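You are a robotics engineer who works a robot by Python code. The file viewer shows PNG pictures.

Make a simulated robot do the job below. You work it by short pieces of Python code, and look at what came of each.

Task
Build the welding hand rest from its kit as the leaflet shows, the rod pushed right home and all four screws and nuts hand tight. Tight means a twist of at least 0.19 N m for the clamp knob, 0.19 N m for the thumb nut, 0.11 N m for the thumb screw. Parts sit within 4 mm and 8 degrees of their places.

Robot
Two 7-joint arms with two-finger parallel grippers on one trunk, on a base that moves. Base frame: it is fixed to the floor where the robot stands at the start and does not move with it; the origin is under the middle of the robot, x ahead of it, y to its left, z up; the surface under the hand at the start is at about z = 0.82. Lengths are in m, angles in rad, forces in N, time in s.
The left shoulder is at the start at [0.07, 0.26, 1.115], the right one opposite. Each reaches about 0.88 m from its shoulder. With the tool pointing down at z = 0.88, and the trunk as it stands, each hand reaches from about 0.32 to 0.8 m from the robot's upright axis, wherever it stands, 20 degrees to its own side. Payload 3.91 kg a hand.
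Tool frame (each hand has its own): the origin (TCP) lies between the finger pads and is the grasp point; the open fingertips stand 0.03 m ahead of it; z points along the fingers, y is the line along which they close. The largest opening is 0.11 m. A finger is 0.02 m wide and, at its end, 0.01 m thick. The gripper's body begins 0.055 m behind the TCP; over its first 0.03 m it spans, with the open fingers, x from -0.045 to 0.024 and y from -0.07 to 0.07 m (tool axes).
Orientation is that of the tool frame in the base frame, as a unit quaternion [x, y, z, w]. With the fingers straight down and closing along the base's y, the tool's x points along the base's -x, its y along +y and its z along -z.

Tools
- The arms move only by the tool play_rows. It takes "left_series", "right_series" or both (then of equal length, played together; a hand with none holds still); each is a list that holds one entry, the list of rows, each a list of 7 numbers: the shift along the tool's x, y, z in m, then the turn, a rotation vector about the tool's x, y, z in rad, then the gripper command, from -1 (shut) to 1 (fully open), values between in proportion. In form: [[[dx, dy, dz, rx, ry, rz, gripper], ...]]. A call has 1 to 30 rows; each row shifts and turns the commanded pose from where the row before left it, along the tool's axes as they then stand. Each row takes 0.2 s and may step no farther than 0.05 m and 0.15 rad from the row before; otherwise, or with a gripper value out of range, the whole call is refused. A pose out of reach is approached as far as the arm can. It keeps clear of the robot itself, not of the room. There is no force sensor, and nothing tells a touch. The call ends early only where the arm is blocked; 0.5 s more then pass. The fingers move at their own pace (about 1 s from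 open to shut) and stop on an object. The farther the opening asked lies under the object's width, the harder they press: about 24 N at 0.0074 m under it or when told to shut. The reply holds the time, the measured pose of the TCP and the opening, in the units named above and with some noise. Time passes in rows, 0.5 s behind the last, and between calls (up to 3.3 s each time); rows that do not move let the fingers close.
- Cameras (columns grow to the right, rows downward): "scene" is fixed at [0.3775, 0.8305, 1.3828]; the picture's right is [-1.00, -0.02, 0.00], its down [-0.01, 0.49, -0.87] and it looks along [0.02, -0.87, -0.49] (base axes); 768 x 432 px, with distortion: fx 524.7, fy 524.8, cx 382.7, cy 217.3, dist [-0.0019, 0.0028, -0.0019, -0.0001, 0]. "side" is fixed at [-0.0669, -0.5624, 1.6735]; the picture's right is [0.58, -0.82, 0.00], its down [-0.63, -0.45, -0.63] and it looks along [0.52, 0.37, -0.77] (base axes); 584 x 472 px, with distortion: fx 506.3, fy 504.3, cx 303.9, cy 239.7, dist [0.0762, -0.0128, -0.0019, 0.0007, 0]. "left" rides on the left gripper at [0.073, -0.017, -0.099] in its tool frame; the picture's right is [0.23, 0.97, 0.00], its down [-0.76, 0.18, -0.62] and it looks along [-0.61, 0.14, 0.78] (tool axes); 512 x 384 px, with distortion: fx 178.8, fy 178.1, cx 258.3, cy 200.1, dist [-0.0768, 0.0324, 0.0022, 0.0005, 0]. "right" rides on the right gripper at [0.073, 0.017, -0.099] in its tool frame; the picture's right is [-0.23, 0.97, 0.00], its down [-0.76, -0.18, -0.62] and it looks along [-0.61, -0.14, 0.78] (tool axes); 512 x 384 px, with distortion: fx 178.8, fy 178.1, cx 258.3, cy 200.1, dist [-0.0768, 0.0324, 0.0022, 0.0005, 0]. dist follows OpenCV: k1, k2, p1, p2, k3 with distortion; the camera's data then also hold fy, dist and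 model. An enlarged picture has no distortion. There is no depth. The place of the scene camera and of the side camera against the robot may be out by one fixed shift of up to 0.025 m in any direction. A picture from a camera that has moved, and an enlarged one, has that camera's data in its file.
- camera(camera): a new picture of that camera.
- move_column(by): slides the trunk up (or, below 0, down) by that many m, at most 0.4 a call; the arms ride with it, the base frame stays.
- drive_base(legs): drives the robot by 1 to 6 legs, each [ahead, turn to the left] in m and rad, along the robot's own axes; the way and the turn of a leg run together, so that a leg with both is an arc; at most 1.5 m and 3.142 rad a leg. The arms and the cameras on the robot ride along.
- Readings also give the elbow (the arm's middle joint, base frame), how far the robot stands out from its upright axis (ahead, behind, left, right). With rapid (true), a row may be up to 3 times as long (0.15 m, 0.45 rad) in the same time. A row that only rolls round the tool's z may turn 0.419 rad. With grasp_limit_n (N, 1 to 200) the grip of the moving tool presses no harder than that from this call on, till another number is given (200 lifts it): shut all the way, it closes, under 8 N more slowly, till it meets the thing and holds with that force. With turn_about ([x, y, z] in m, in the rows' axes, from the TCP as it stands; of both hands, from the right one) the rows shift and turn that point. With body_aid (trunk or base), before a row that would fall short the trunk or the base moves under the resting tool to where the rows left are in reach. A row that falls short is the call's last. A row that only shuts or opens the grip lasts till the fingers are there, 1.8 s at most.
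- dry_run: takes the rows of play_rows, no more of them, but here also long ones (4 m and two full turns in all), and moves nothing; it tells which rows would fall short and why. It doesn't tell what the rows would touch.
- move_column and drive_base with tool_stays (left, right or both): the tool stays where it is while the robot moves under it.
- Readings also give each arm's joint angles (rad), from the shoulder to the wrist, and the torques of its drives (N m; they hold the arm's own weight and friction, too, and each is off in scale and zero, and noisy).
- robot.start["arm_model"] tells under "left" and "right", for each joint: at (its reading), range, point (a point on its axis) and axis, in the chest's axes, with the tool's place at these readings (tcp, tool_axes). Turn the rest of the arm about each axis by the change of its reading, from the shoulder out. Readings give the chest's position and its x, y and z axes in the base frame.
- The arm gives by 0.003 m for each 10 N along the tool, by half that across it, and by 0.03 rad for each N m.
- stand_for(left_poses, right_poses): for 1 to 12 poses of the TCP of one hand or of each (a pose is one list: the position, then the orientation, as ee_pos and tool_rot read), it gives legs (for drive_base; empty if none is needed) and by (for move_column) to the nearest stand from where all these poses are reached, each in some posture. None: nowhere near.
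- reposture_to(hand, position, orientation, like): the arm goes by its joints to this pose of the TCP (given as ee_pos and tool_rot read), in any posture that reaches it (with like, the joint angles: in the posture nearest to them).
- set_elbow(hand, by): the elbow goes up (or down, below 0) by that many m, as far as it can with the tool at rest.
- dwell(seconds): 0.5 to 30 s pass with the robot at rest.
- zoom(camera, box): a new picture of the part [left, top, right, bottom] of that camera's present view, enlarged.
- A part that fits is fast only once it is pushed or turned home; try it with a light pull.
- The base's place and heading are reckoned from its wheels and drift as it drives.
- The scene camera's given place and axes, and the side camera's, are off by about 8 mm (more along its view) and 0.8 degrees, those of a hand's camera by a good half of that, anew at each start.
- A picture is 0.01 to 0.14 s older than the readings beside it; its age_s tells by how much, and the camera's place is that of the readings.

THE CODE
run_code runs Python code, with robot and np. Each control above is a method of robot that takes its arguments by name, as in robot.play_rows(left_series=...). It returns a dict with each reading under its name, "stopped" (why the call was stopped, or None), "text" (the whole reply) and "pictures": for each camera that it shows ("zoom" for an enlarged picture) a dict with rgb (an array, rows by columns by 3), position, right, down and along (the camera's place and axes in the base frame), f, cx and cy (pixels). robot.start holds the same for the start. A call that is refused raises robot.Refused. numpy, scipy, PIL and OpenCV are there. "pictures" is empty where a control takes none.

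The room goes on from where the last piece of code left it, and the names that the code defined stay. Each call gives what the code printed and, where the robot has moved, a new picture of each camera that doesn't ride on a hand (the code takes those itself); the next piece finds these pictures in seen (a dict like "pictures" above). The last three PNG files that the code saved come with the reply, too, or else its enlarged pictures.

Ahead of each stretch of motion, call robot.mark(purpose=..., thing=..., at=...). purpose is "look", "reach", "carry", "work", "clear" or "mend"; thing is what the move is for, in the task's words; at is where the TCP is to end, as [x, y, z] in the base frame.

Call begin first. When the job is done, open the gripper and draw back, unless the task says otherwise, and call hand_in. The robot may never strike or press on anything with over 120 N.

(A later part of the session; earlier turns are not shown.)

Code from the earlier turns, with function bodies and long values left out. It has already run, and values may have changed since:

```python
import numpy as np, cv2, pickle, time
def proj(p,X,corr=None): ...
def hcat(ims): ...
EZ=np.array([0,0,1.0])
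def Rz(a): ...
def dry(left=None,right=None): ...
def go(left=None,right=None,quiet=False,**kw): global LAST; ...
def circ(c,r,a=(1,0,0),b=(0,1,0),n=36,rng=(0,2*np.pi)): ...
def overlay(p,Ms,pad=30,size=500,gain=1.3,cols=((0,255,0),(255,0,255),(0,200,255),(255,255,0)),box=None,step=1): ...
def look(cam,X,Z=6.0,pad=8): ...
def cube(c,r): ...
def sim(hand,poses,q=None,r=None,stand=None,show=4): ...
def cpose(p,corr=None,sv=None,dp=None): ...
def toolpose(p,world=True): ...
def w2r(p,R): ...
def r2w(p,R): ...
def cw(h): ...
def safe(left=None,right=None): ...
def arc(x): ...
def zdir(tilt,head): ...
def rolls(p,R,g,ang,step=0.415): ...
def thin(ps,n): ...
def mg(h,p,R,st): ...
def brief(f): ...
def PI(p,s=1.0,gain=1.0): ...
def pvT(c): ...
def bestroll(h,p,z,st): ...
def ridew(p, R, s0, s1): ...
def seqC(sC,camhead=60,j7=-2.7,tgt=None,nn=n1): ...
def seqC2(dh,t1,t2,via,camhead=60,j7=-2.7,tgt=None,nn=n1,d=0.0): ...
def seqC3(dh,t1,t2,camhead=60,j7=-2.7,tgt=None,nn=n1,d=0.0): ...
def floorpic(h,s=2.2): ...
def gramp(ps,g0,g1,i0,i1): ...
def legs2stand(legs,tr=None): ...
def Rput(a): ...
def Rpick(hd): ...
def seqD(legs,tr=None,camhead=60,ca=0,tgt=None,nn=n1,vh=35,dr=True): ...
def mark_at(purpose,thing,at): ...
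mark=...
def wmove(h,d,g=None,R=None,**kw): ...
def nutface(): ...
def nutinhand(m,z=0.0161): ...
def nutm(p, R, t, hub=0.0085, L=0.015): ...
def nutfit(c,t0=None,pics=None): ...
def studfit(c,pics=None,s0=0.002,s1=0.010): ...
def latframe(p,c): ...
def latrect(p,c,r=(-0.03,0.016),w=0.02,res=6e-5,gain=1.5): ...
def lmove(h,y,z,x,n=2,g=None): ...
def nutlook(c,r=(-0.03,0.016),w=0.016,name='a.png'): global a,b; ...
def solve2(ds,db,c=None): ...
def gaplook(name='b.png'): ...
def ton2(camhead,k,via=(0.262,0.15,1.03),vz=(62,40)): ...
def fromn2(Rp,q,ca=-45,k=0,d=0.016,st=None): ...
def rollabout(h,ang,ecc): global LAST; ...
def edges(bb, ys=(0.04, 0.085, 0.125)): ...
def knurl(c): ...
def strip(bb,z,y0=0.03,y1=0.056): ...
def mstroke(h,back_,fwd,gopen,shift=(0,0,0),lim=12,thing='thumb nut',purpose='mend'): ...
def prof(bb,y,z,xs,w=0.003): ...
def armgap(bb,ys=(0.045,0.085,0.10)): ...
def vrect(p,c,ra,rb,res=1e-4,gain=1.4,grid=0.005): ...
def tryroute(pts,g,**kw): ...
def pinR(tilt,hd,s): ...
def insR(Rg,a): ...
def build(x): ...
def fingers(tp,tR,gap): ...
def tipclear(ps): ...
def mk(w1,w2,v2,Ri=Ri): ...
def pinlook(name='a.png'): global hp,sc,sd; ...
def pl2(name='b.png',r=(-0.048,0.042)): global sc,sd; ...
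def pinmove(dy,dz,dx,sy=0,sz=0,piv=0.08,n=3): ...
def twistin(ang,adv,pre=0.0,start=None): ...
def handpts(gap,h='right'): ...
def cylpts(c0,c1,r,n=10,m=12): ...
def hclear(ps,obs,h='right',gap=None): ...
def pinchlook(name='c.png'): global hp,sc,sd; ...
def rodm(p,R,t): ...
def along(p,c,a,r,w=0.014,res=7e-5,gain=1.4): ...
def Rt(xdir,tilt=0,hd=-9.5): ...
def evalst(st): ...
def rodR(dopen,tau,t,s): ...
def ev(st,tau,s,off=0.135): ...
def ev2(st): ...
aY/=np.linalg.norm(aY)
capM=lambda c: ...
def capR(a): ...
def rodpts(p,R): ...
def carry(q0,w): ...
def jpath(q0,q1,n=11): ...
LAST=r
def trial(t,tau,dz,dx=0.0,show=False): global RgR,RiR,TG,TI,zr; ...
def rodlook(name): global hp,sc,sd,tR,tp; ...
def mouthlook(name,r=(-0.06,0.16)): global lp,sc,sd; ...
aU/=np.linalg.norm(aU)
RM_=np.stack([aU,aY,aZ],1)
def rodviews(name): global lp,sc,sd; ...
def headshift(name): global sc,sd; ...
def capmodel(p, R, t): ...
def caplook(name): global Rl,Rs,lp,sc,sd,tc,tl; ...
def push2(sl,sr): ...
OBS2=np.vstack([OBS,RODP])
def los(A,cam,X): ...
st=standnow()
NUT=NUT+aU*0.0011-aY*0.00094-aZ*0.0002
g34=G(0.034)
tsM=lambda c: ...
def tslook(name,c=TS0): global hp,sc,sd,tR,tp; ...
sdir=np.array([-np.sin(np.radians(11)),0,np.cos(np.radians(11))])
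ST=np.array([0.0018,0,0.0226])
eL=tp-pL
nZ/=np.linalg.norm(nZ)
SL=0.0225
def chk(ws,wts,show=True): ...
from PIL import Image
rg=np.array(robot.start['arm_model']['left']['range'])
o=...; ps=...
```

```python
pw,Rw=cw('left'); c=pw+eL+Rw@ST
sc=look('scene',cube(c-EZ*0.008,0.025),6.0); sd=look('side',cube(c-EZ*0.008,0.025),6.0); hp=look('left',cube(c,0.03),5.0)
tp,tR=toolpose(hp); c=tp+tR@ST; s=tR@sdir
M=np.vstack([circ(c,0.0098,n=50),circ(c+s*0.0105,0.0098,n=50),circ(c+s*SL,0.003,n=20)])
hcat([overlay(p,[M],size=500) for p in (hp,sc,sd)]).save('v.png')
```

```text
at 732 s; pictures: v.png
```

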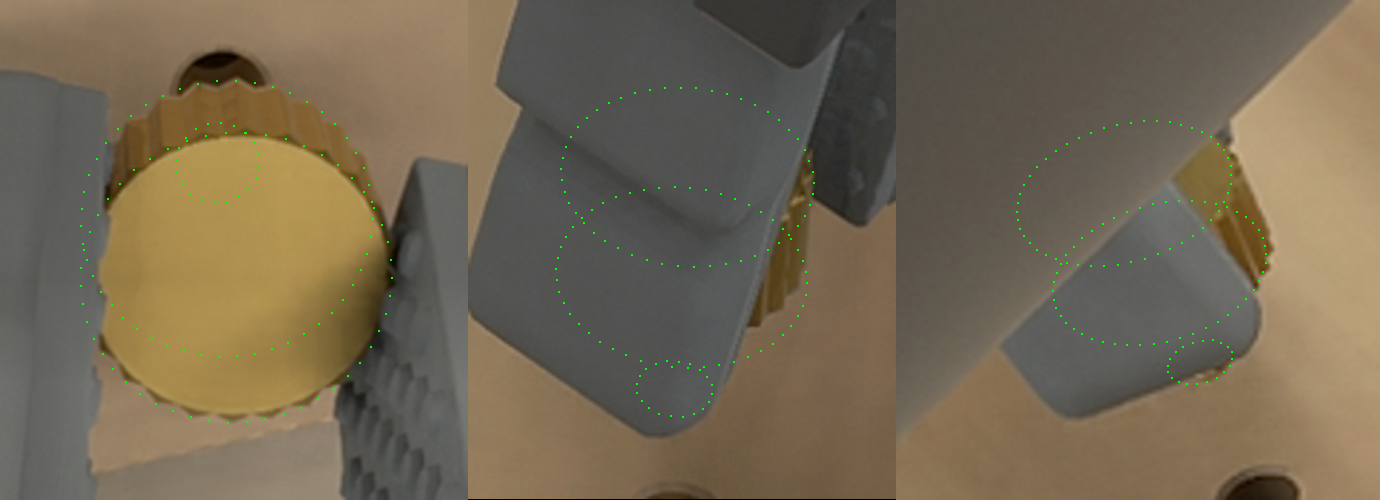

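```python
ws=[((0.325,0.40,0.915),zdir(10,-40),0.05),((0.39,0.415,1.18),zdir(8,-80),0.05)]
ps,o=chk(ws,[0.1,0.8,1])
mark('carry','thumb screw',ps[-1][0])
r=go(left=ps)
print(r['stopped'],r['left_finger_gap'],np.round(r['left_joint angles'] if 'left_joint angles' in r else 0,2))
```

```text
21 hand [ 23.  27.  44.  56.  51.  64.  91. 108. 112. 113.  91.  72.  66.  63.  61.  59.  57.  55.  47.  33.  27.] 
 arm [ 25.  29.  49.  58.  59.  72.  96. 127. 159. 175. 163. 150. 142. 141. 139. 135. 133. 130. 125. 111. 103.] 
 err 0.0 q4 2.31 [ 1.69  0.1  -1.59  1.93 -1.29  0.08 -1.42] 0.01 every row is in reach
left p [0.3715 0.0282 1.1531] err mm [-6.7  0.9 -0.6] mrad [ 2.2 -2.7 -1.5] read err [-5.4  0.7  0.2] gap 0.0186 q [1.86, 0.07, -1.81, 1.97, -1.04, 0.13, -1.35]
clock 737.0 chest z 1.3771 stopped None
None 0.0186 [ 1.86  0.07 -1.81  1.97 -1.04  0.13 -1.35]
at 737 s; pictures: scene, side
```

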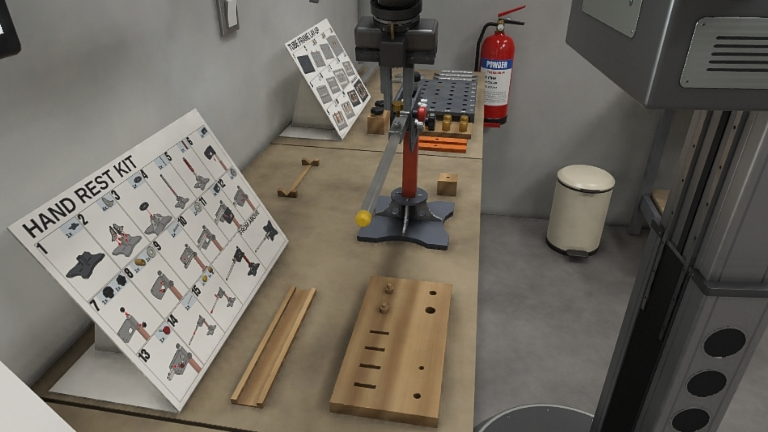

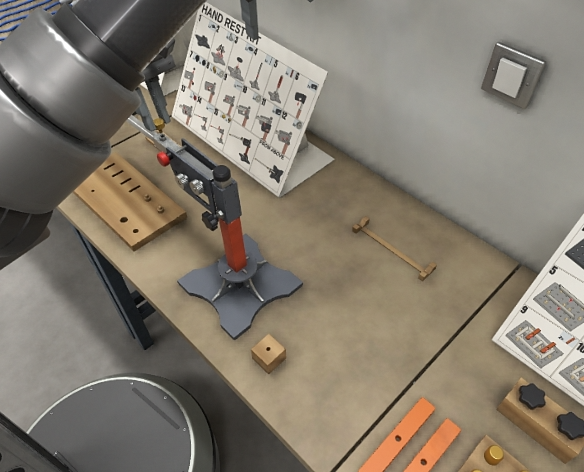

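```python
def circn(c,n_,r,n=40):
    n_=n_/np.linalg.norm(n_); a=np.cross(n_,[0,1,0]); a/=np.linalg.norm(a); b=np.cross(n_,a); t=np.linspace(0,2*np.pi,n,endpoint=False)
    return c+r*(np.outer(np.cos(t),a)+np.outer(np.sin(t),b))
def nutlook(name,up=0.012,size=600,half=0.024,ov=True):
    global hp,sc,sd,tp,tR,cS,sS
    sc=look('scene',cube(NUT+nZ*up,half),6.0); sd=look('side',cube(NUT+nZ*up,half),6.0); hp=look('left',cube(NUT+nZ*up,half),5.0)
    tp,tR=toolpose(hp); cS=tp+tR@ST; sS=tR@sdir
    M=np.vstack([circn(cS,sS,0.0098,50),circn(cS+sS*0.0105,sS,0.0098,50),circn(cS+sS*SL,sS,0.003,20)])
    N=circn(NUT,nZ,0.0032,20)
    hcat([overlay(p,[M,N] if ov else [],size=size) for p in (hp,sc,sd)]).save(name)
    print('tip-nut (U,V,Z) mm',np.round(RM_.T@(cS+sS*SL-NUT)*1000,2),'tilt',np.round(np.degrees(RM_.T@(-sS)-RM_.T@nZ),2))
nutlook('v.png')
```

```text
tip-nut (U,V,Z) mm [-0.76 -0.39  8.35] tilt [-0.12 -0.15  0.  ]
at 737 s; pictures: v.png
```

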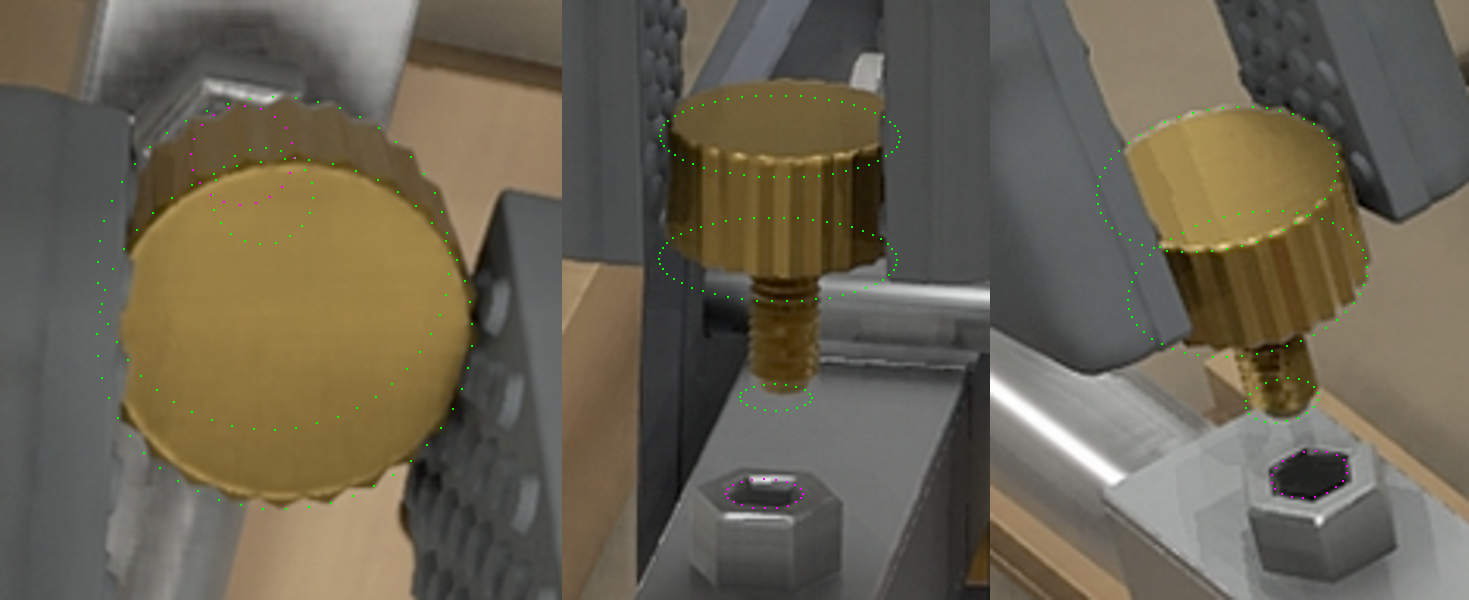

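```python
def axview(p,O=None,ra=(-0.013,0.013),rb=(-0.008,0.034),res=0.00005):
    O=NUT if O is None else O
    v=O-cpose(p)[1]; v=v-nZ*(v@nZ); v/=np.linalg.norm(v); a=np.cross(v,nZ)
    aa=np.arange(ra[0],ra[1],res); bb=np.arange(rb[1],rb[0],-res)
    A,B=np.meshgrid(aa,bb); P=O+A.reshape(-1,1)*a+B.reshape(-1,1)*nZ
    uv=proj(p,P).astype(np.float32)
    im=cv2.remap(p['rgb'],uv[:,0].reshape(A.shape),uv[:,1].reshape(A.shape),cv2.INTER_CUBIC)
    return im,a,aa,bb
import cv2
from PIL import ImageDraw
def axshow(name,pics,gain=1.4,**kw):
    out=[]
    for p in pics:
        im,a,aa,bb=axview(p,**kw); I=Image.fromarray(np.clip(im*gain,0,255).astype(np.uint8)); d=ImageDraw.Draw(I)
        for k in range(-12,13):
            x=np.searchsorted(aa,k*0.001-1e-9); d.line([(x,0),(x,8 if k%3 else 16)],fill=(0,255,0))
            if k in(-3,0,3):
                for y in range(0,I.size[1],12): d.point((x,y),fill=(255,0,255)); d.point((x,y+1),fill=(255,0,255))
        for k in range(-10,40):
            if bb[-1]<k*0.001<bb[0]:
                y=np.searchsorted(-bb,-k*0.001-1e-9); d.line([(0,y),(8 if k%5 else 16,y)],fill=(0,255,0))
                if k%5==0: d.text((18,y-5),str(k),fill=(0,255,0))
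        out.append(I); print('a in (U,V)',np.round(RM_.T@a,3))
    hcat(out).save(name)
axshow('v.png',[sc,sd])
```

```text
a in (U,V) [-0.989 -0.151  0.001]
a in (U,V) [ 0.905 -0.425  0.003]
at 737 s; pictures: v.png
```

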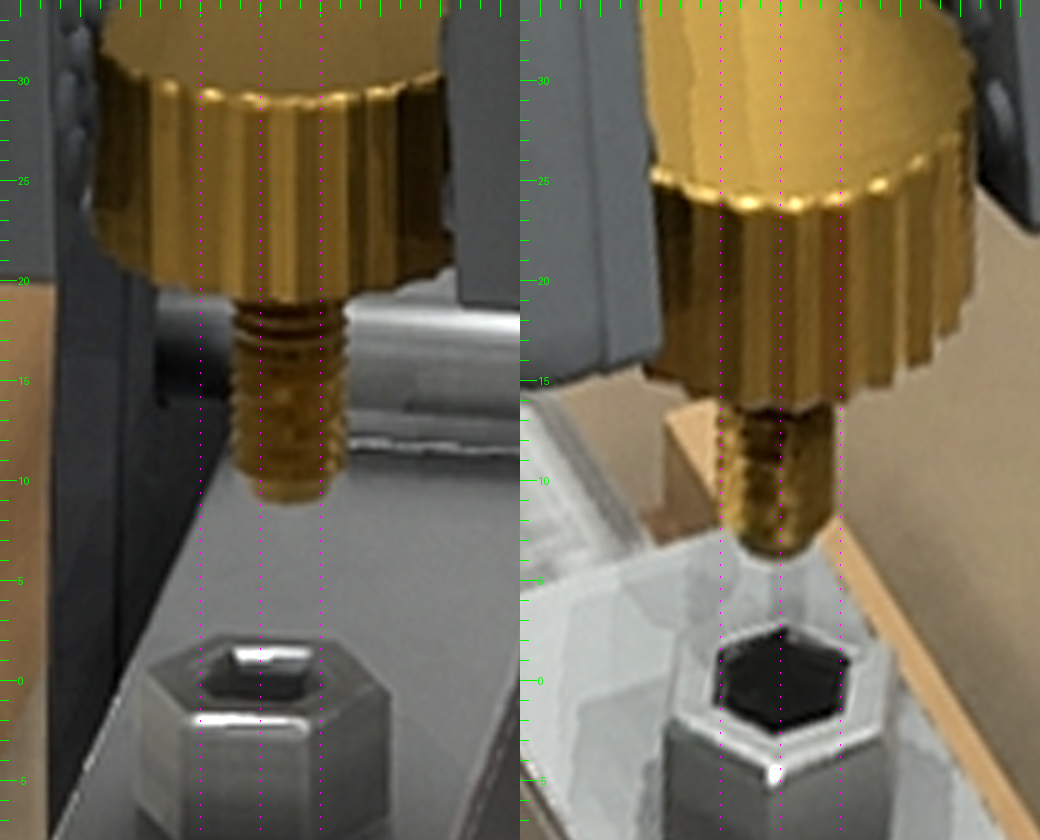

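```python
ps=wmove('left',aU*0.00108+aY*0.0015-nZ*0.0072,vmax=0.004)
mark('carry','thumb screw',ps[-1][0]); r=go(left=ps)
nutlook('w.png'); axshow('v.png',[sc,sd],rb=(-0.008,0.028))
```

```text
left p [0.3714 0.028  1.1497] err mm [-8.1 -0.3  3.3] mrad [ 0.6 -1.7 -1.1] read err [-6.6  0.2  3.1] gap 0.0186 q [1.84, 0.07, -1.82, 1.97, -1.03, 0.12, -1.35]
clock 737.9 chest z 1.3771 stopped None
tip-nut (U,V,Z) mm [-0.87 -0.57  4.98] tilt [-0.09 -0.05  0.  ]
a in (U,V) [-0.989 -0.151  0.001]
a in (U,V) [ 0.905 -0.425  0.003]
at 738 s; pictures: scene, side, w.png, v.png
```

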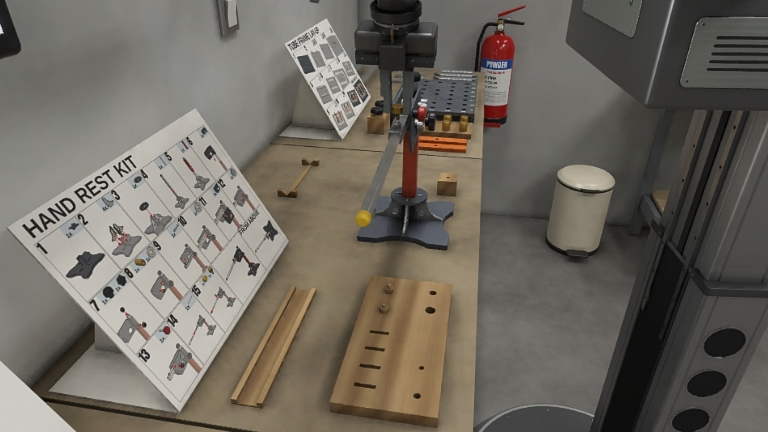

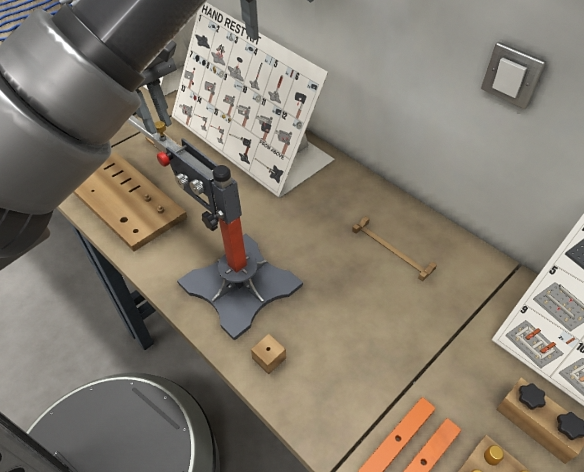

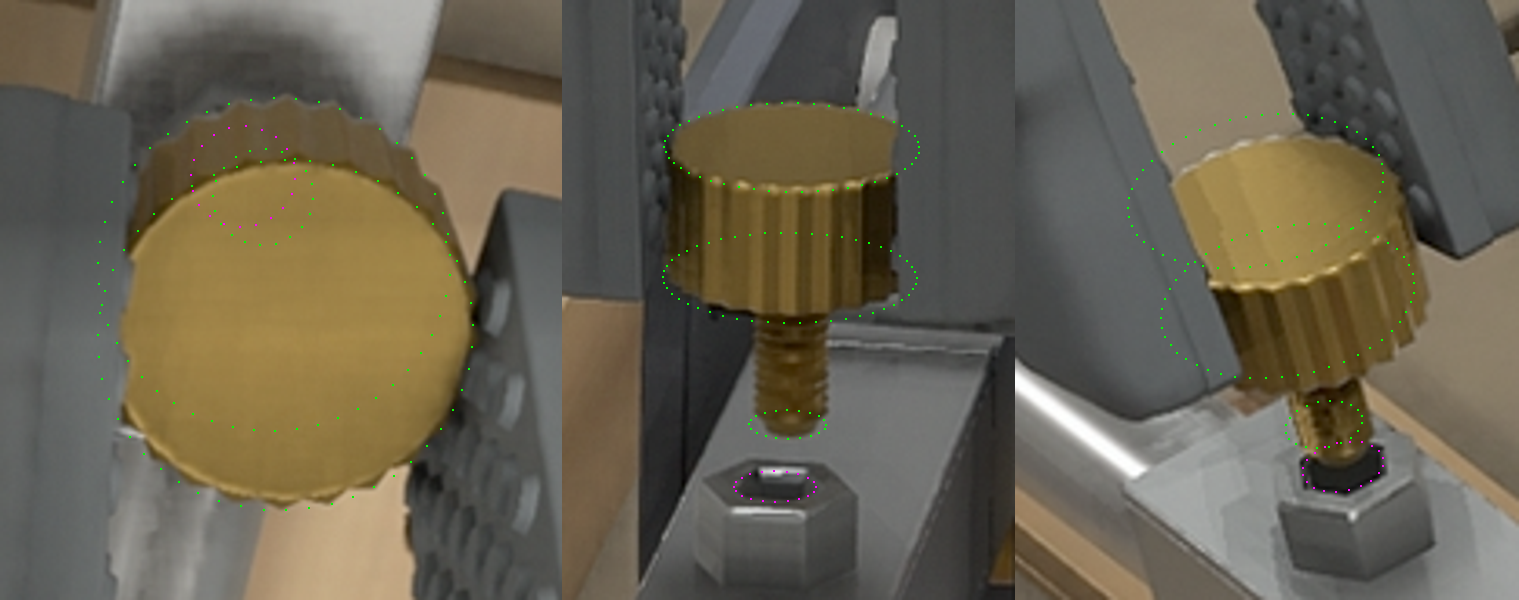

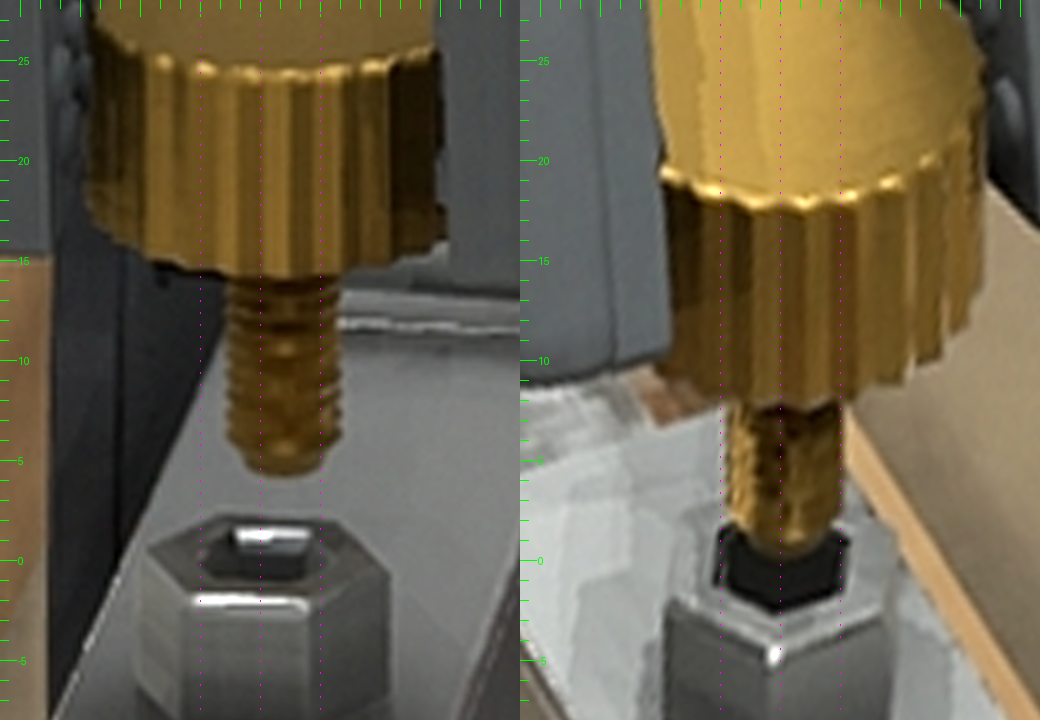

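```python
ps=wmove('left',aU*0.0008+aY*0.0021-nZ*0.0015,vmax=0.004)
mark('carry','thumb screw',ps[-1][0]); r=go(left=ps)
nutlook('w.png'); axshow('v.png',[sc,sd],rb=(-0.008,0.028))
import os; os.remove('w.png')
```

```text
left p [0.3726 0.0294 1.1479] err mm [-8.  -0.8  3.1] mrad [ 2.7 -2.3 -1.1] read err [-5.2 -1.3  1.7] gap 0.0186 q [1.84, 0.08, -1.82, 1.97, -1.03, 0.12, -1.36]
clock 738.4 chest z 1.3771 stopped None
tip-nut (U,V,Z) mm [0.14 1.12 3.21] tilt [-0.1  -0.18  0.  ]
a in (U,V) [-0.989 -0.151  0.001]
a in (U,V) [ 0.905 -0.425  0.003]
at 738 s; pictures: scene, side, v.png
```

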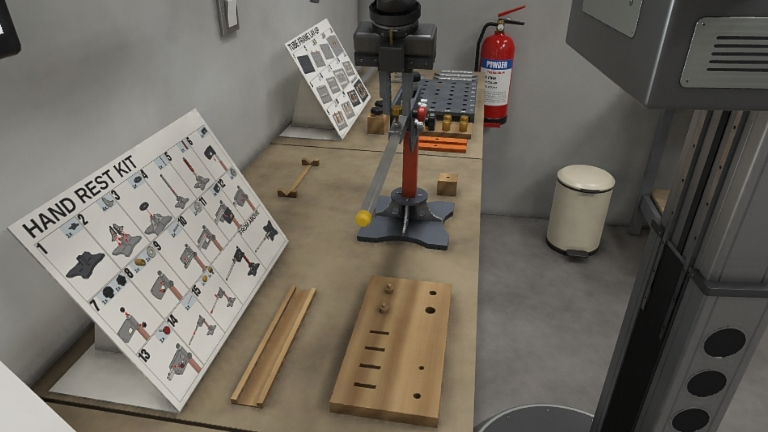

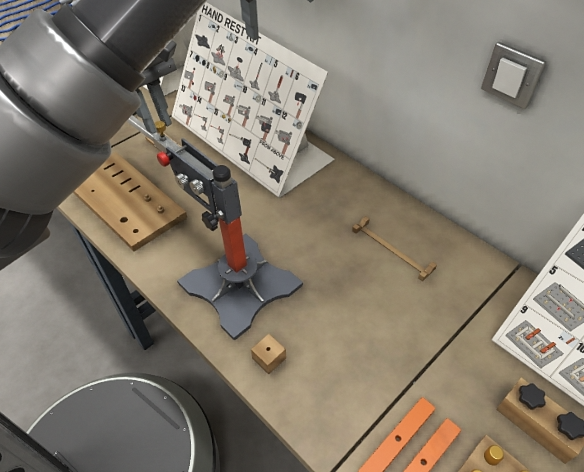

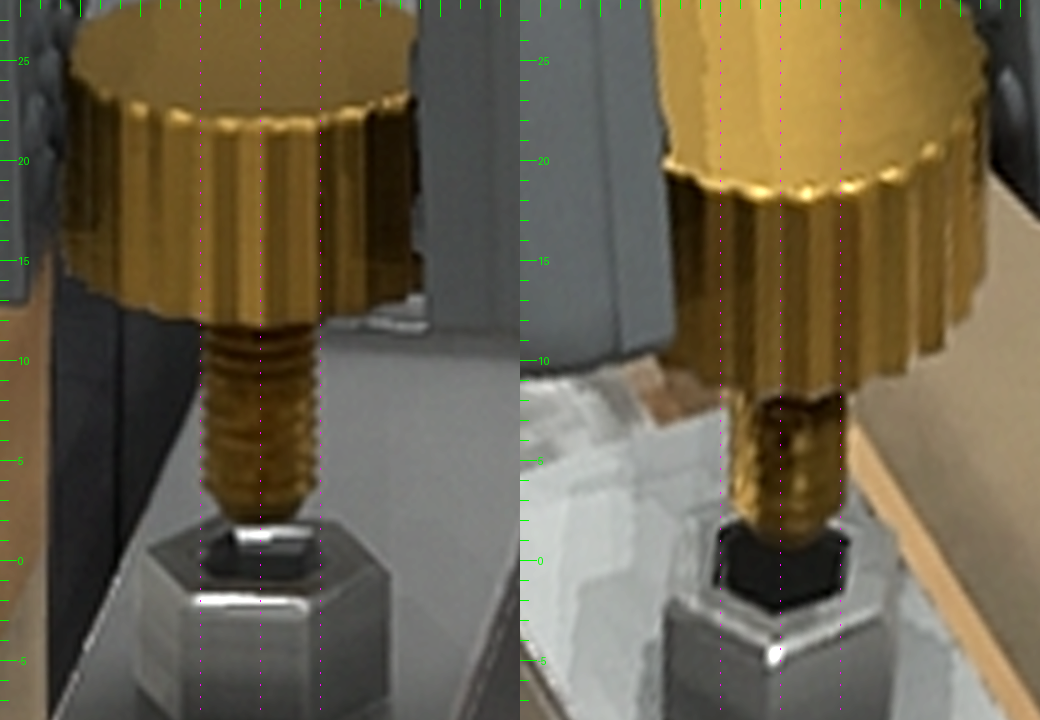

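```python
ps=wmove('left',-aU*0.0001+aY*0.0003-nZ*0.0058,vmax=0.002)
mark('work','thumb screw',ps[-1][0]); r=go(left=ps)
nutlook('w.png'); axshow('v.png',[sc,sd],rb=(-0.012,0.024)); os.remove('w.png')
print(np.round(r['left_joint torques'],2))
```

```text
left p [0.3738 0.0303 1.1424] err mm [-6.8 -0.1  3.3] mrad [ 1.6 -0.5 -1.6] read err [-6.7 -2.3  2.4] gap 0.0186 q [1.83, 0.08, -1.83, 1.96, -1.03, 0.11, -1.37]
clock 739.5 chest z 1.3771 stopped None
tip-nut (U,V,Z) mm [ 1.    2.29 -2.29] tilt [-0.01 -0.09  0.  ]
a in (U,V) [-0.989 -0.151  0.001]
a in (U,V) [ 0.905 -0.425  0.003]
[20.09  0.8   7.45 -1.47  0.36 -0.25  0.04]
at 740 s; pictures: scene, side, v.png
```

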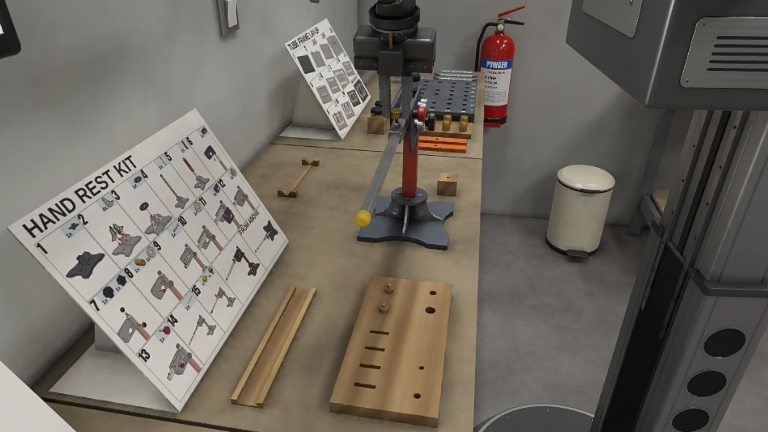

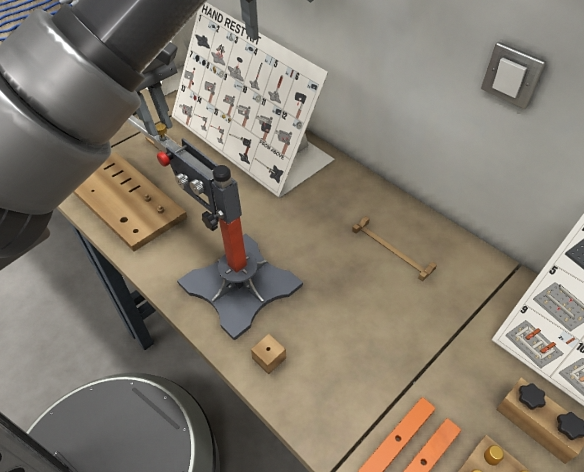

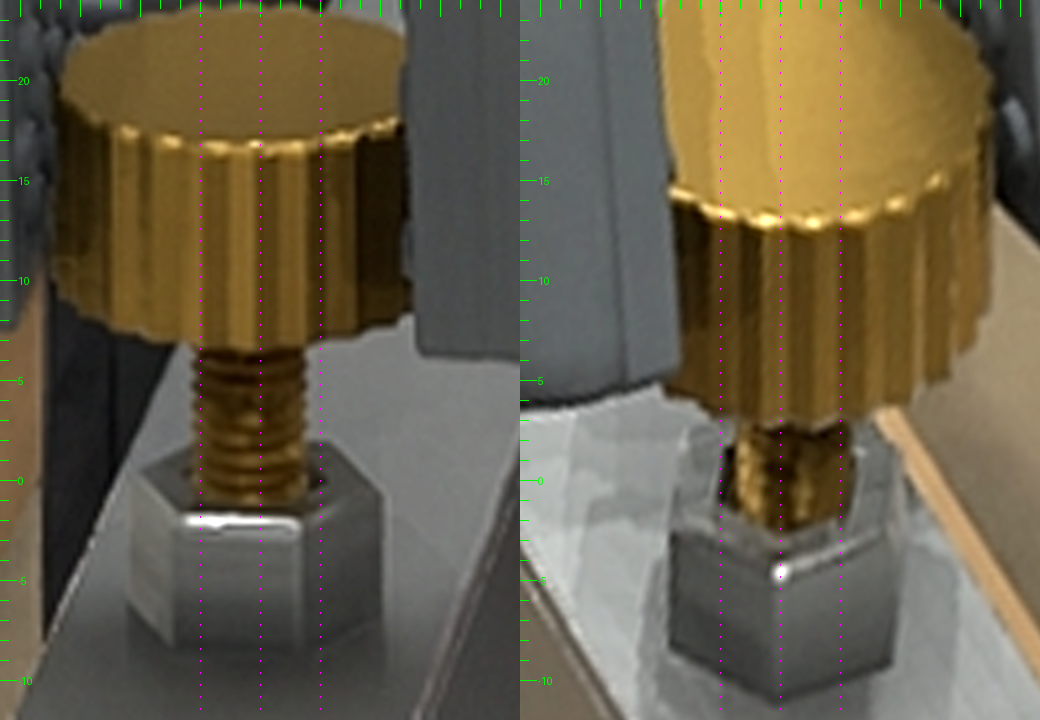

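```python
ps=wmove('left',-aU*0.0007-aY*0.0002-nZ*0.0028,vmax=0.0015)
mark('work','thumb screw',ps[-1][0]); r=go(left=ps)
nutlook('w.png'); axshow('v.png',[sc,sd],rb=(-0.012,0.024)); os.remove('w.png')
print(np.round(r['left_joint torques'],2))
```

```text
left p [0.3727 0.0292 1.1417] err mm [-7.2 -1.   5.4] mrad [ 1.  -0.1 -0.9] read err [-4.9 -1.2  3.8] gap 0.0186 q [1.83, 0.07, -1.83, 1.96, -1.03, 0.1, -1.36]
clock 740.3 chest z 1.3771 stopped None
tip-nut (U,V,Z) mm [ 0.12  1.03 -3.05] tilt [ 0.01 -0.06  0.  ]
a in (U,V) [-0.989 -0.151  0.001]
a in (U,V) [ 0.905 -0.425  0.003]
[18.56  1.38  6.62 -2.06  0.47  0.01 -0.02]
at 740 s; pictures: scene, side, v.png
```

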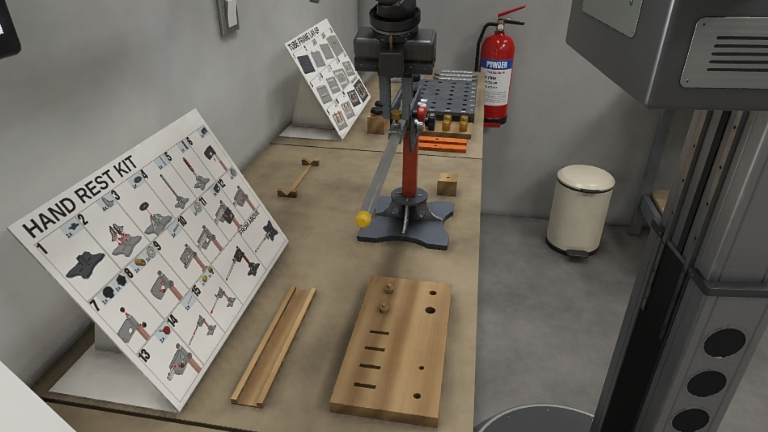

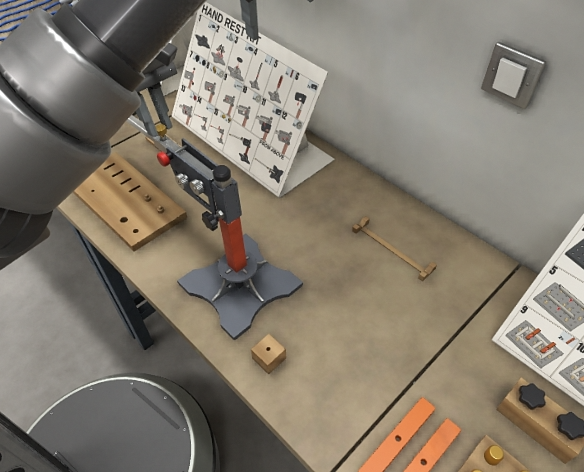

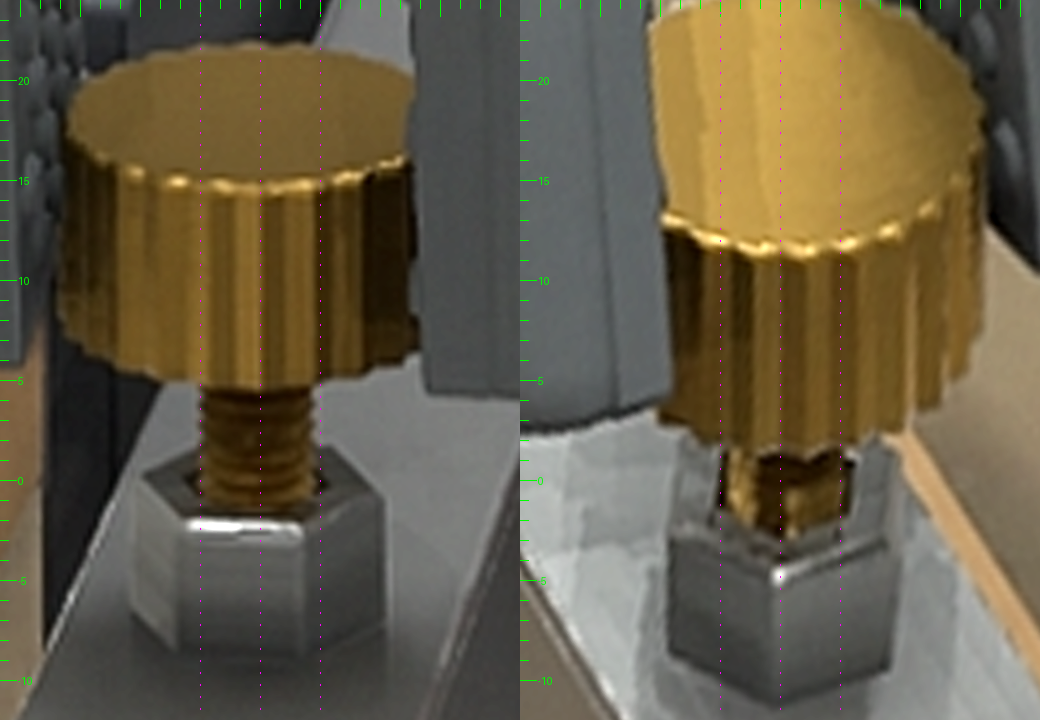

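```python
p0,R0=cw('left')
# upright orientation with same closing axis
zt=-nZ; yt=R0[:,1]-zt*(R0[:,1]@zt); yt/=np.linalg.norm(yt); Rup=np.column_stack([np.cross(yt,zt),yt,zt])
eS=np.array([-0.0068,-0.0003,0.0030])
Tup=NUT+nZ*0.038-eS
def W(pw,Rw,g): 
    p,R=w2r(pw,Rw); return (p,R,g)
from scipy.spatial.transform import Rotation as Rot, Slerp
p1=p0+nZ*0.0015
ps=[W(p1,R0,g34)]
sl=Slerp([0,1],Rot.from_matrix([R0,Rup@Rz(-0.18)]))
for t in (0.5,1.0):
    R=sl(t).as_matrix()
    ps.append(W(p1+(Tup-p1)*t,R,g34))
ps+=rolls(ps[-1][0],ps[-1][1],g34,-(3.927-0.18))
o=sim('left',ps,show=0); print(np.round(o[[0,2,-1],:8],2))
print(hclear([(p+eS,R,g) for p,R,g in ps],OBS2,'left',0.034))
pl=[(ps[-1][0]+eS-EZ*0.0048,ps[-1][1]@Rz(a),g34) for a in np.arange(0,6.28,0.3)]
print('lowest',hclear(pl,OBS2,'left',0.034))
pr,Rr=cw('right'); RH=handpts(0.11,'right')@Rr.T+pr
print('right hand',hclear(pl,RH,'left',0.034).min(), dry(left=ps)[:100], np.round(Tup-p0,4))
```

```text
[[ 1.82  0.08 -1.83  1.95 -1.03  0.11 -1.39  0.  ]
 [ 1.87 -0.08 -1.86  1.84 -1.16  0.2  -1.17  0.  ]
 [ 1.68 -0.05 -1.61  1.8  -1.46  0.09  2.51  0.  ]]
[15. 14. 13. 10. 10. 11. 10. 10. 11. 12. 14. 11. 10.]
lowest [ 6.  6. 10. 10.  8.  7.  6.  6.  6.  6.  6.  5.  8.  9.  9.  7.  7.  6.  5.  6.  6.]
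right hand 61.0 every row is in reach [-0.0017 -0.0079 -0.0007]
at 740 s; pictures: scene, side
```

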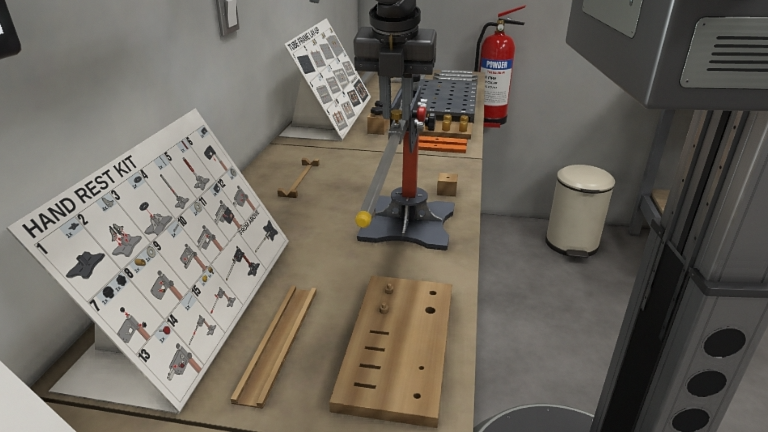

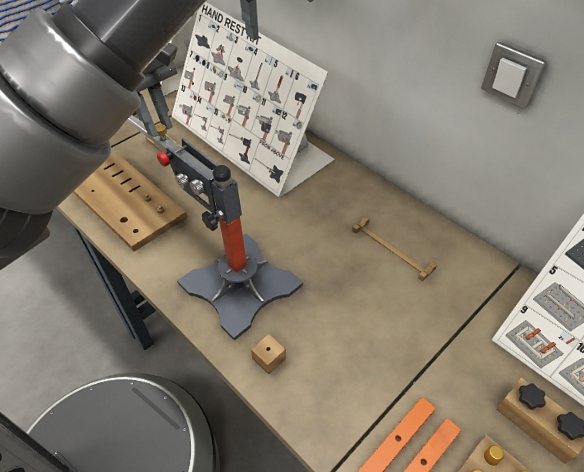

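```python
ps[0]=W(p0,R0,g34)
mark('work','thumb screw',ps[-1][0]); r=go(left=ps)
def headlook(name,hz,size=520,gain=1.0):
    global hp,sc,sd,tp,tR
    c=NUT+nZ*hz
    sc=look('scene',cube(c-nZ*0.006,0.026),6.0); sd=look('side',cube(c-nZ*0.006,0.026),6.0); hp=look('left',cube(c,0.028),5.0)
    tp,tR=toolpose(hp); F=fingers(tp,tR,LAST['left_finger_gap'])
    M=np.vstack([circn(c,nZ,0.0098,50),circn(c-nZ*0.01,nZ,0.0098,50)])
    hcat([overlay(p,[M,F],size=size) for p in (hp,sc,sd)]).save(name)
    print('head top in tool mm',np.round(tR.T@(c-tp)*1000,2),'tool-head (U,V,Z)',np.round(RM_.T@(tp+tR[:,2]*0.025-(c-nZ*0.005))*1000,2),'tilt',np.round(np.degrees(RM_.T@(-tR[:,2])-RM_.T@nZ),2))
headlook('v.png',0.0185)
```

```text
left p [0.3697 0.0211 1.1394] err mm [-8.3 -1.2  3.7] mrad [ 5.1 -1.7  6.6] read err [-5.2 -0.6  3. ] gap 0.0347 q [1.83, -0.08, -1.79, 1.85, -1.24, 0.17, 2.59]
clock 743.7 chest z 1.3773 stopped None
head top in tool mm [-0.02  1.75 20.2 ] tool-head (U,V,Z) [-1.24 -1.2   0.2 ] tilt [-0.05 -0.3   0.  ]
at 744 s; pictures: scene, side, v.png
```

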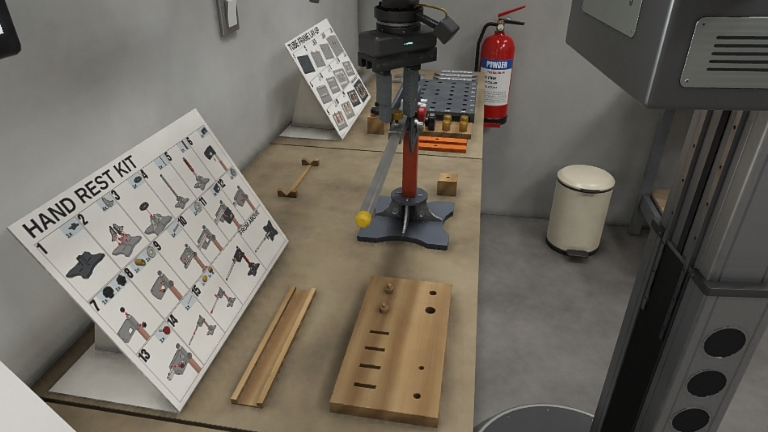

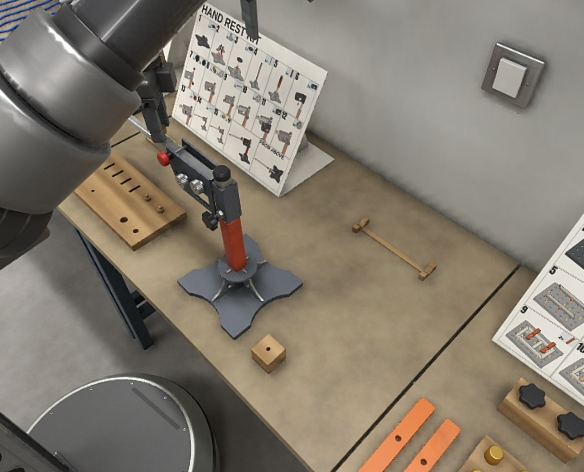

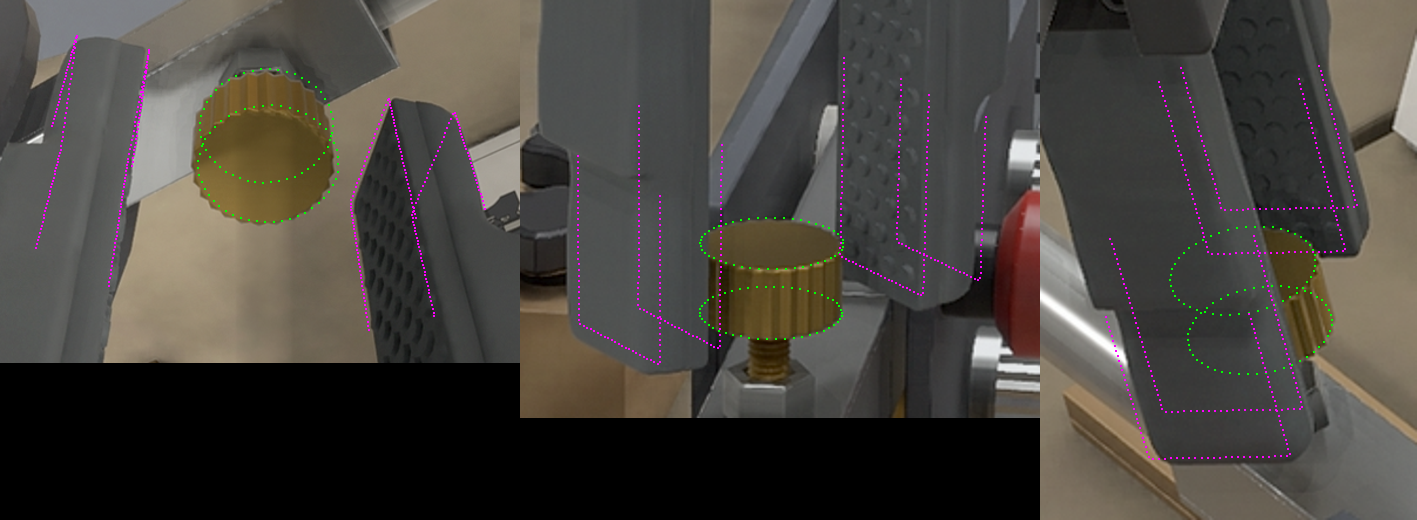

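```python
p0,R0=cw('left')
p1=p0+aU*0.0014+aY*0.0015
ps=[W(p1,R0,g34),W(p1,R0,-1.),W(p1-nZ*0.0012,R0,-1.)]
ps+=rolls(ps[-1][0],ps[-1][1],-1.,5.45)
safe(left=ps); mark('work','thumb screw',ps[-1][0]); r=go(left=ps,grasp_limit_n=12); print(np.round(r['left_joint torques'],2))
headlook('w.png',0.0177); axshow('v.png',[sc,sd],rb=(-0.012,0.024))
```

```text
left p [0.3734 0.0213 1.1372] err mm [-6.2 -2.2  2.9] mrad [ 1.2 -0.5 -1.2] read err [-4.7 -1.8  2.2] gap 0.0181 q [2.12, -0.18, -2.17, 1.9, -0.72, 0.3, -2.74]
clock 748.4 chest z 1.3766 stopped None
[18.03  4.86  4.48 -3.74  0.01 -0.04 -0.02]
head top in tool mm [ 2.33  0.46 18.9 ] tool-head (U,V,Z) [ 2.35 -0.35 -1.1 ] tilt [-0.01 -0.07  0.  ]
a in (U,V) [-0.989 -0.151  0.001]
a in (U,V) [ 0.905 -0.425  0.003]
at 748 s; pictures: scene, side, w.png, v.png
```

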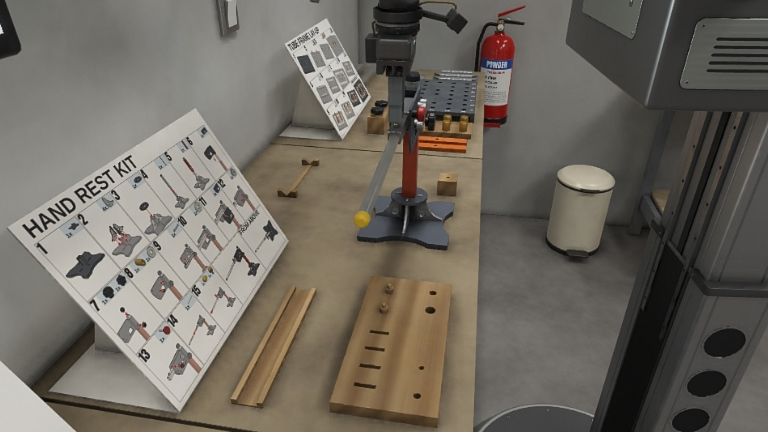

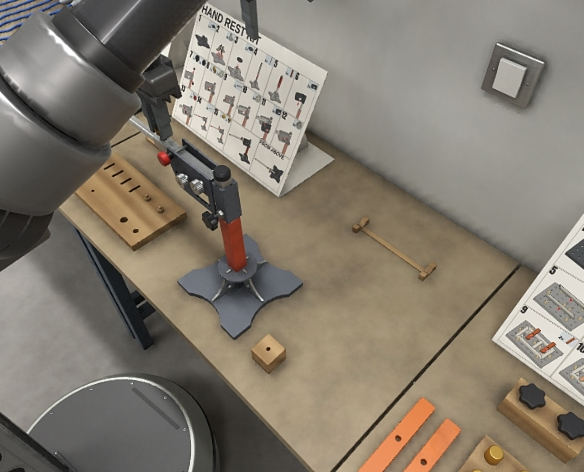

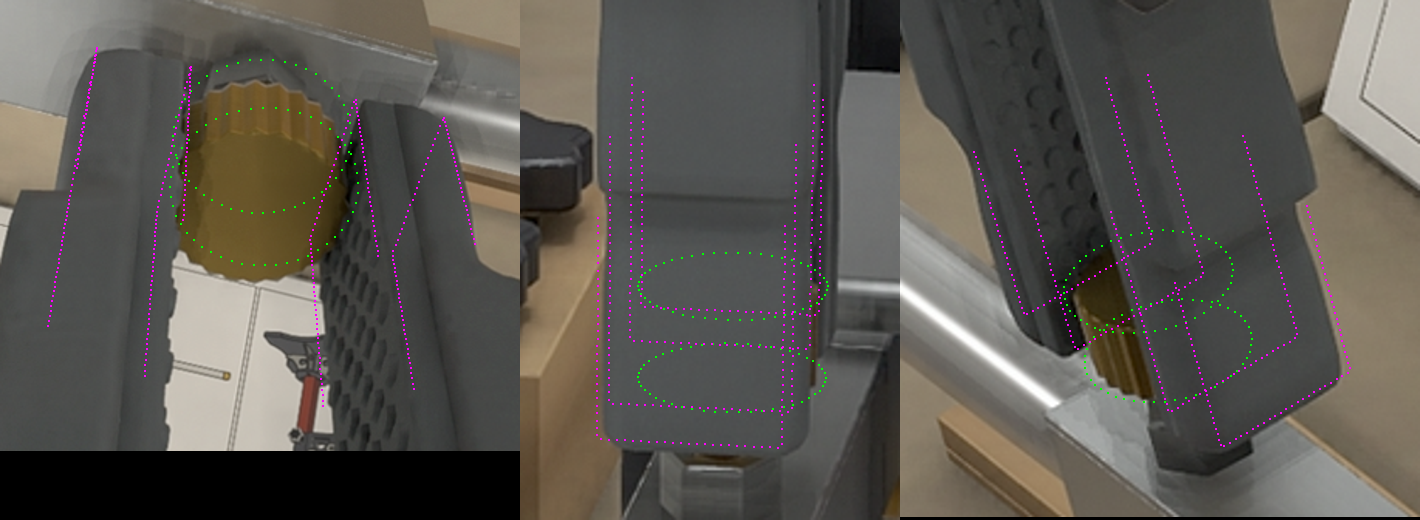

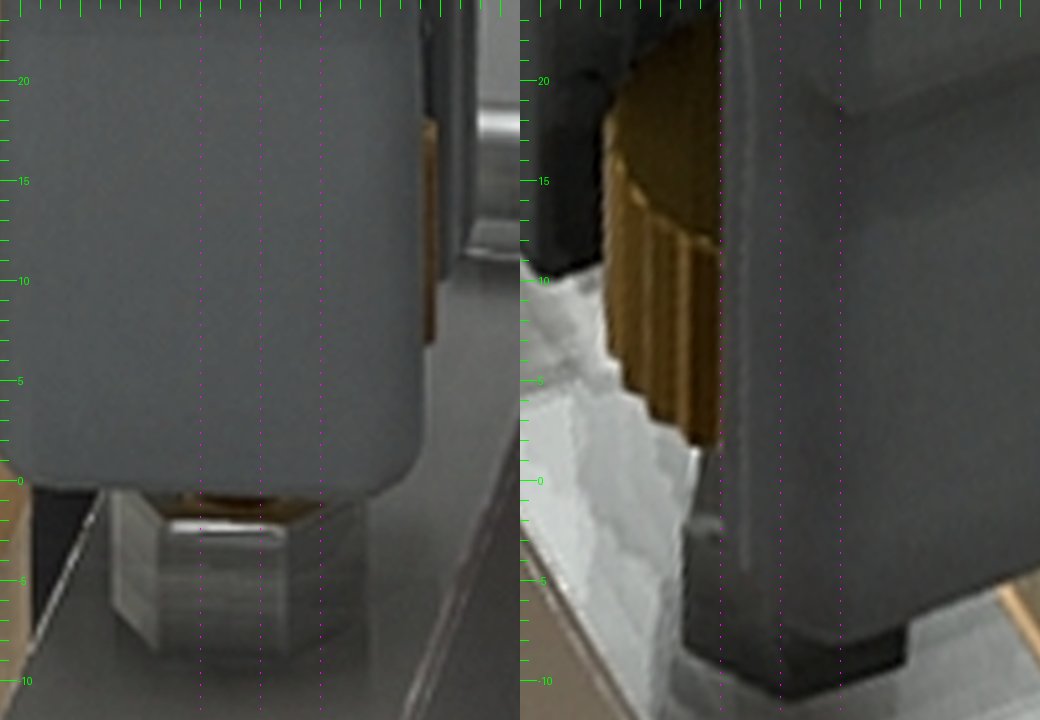

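```python
p0,R0=cw('left')
ps=[W(p0,R0,g34)]; ps+=rolls(ps[-1][0],ps[-1][1],g34,-5.45)
safe(left=ps); mark('work','thumb screw',ps[-1][0]); r=go(left=ps)
headlook('w.png',0.0177); axshow('v.png',[sc,sd],rb=(-0.012,0.024))
```

```text
left p [0.3732 0.0239 1.1365] err mm [-6.5  0.4  2.1] mrad [ 2.4 -6.6  1. ] read err [-4.2 -0.4  2.2] gap 0.0343 q [1.83, -0.07, -1.81, 1.86, -1.22, 0.16, 2.58]
clock 752.1 chest z 1.3793 stopped None
head top in tool mm [-0.36 -2.83 18.22] tool-head (U,V,Z) [ 1.79  2.26 -1.78] tilt [-0.35 -0.2   0.  ]
a in (U,V) [-0.989 -0.151  0.001]
a in (U,V) [ 0.905 -0.425  0.003]
at 752 s; pictures: scene, side, w.png, v.png
```

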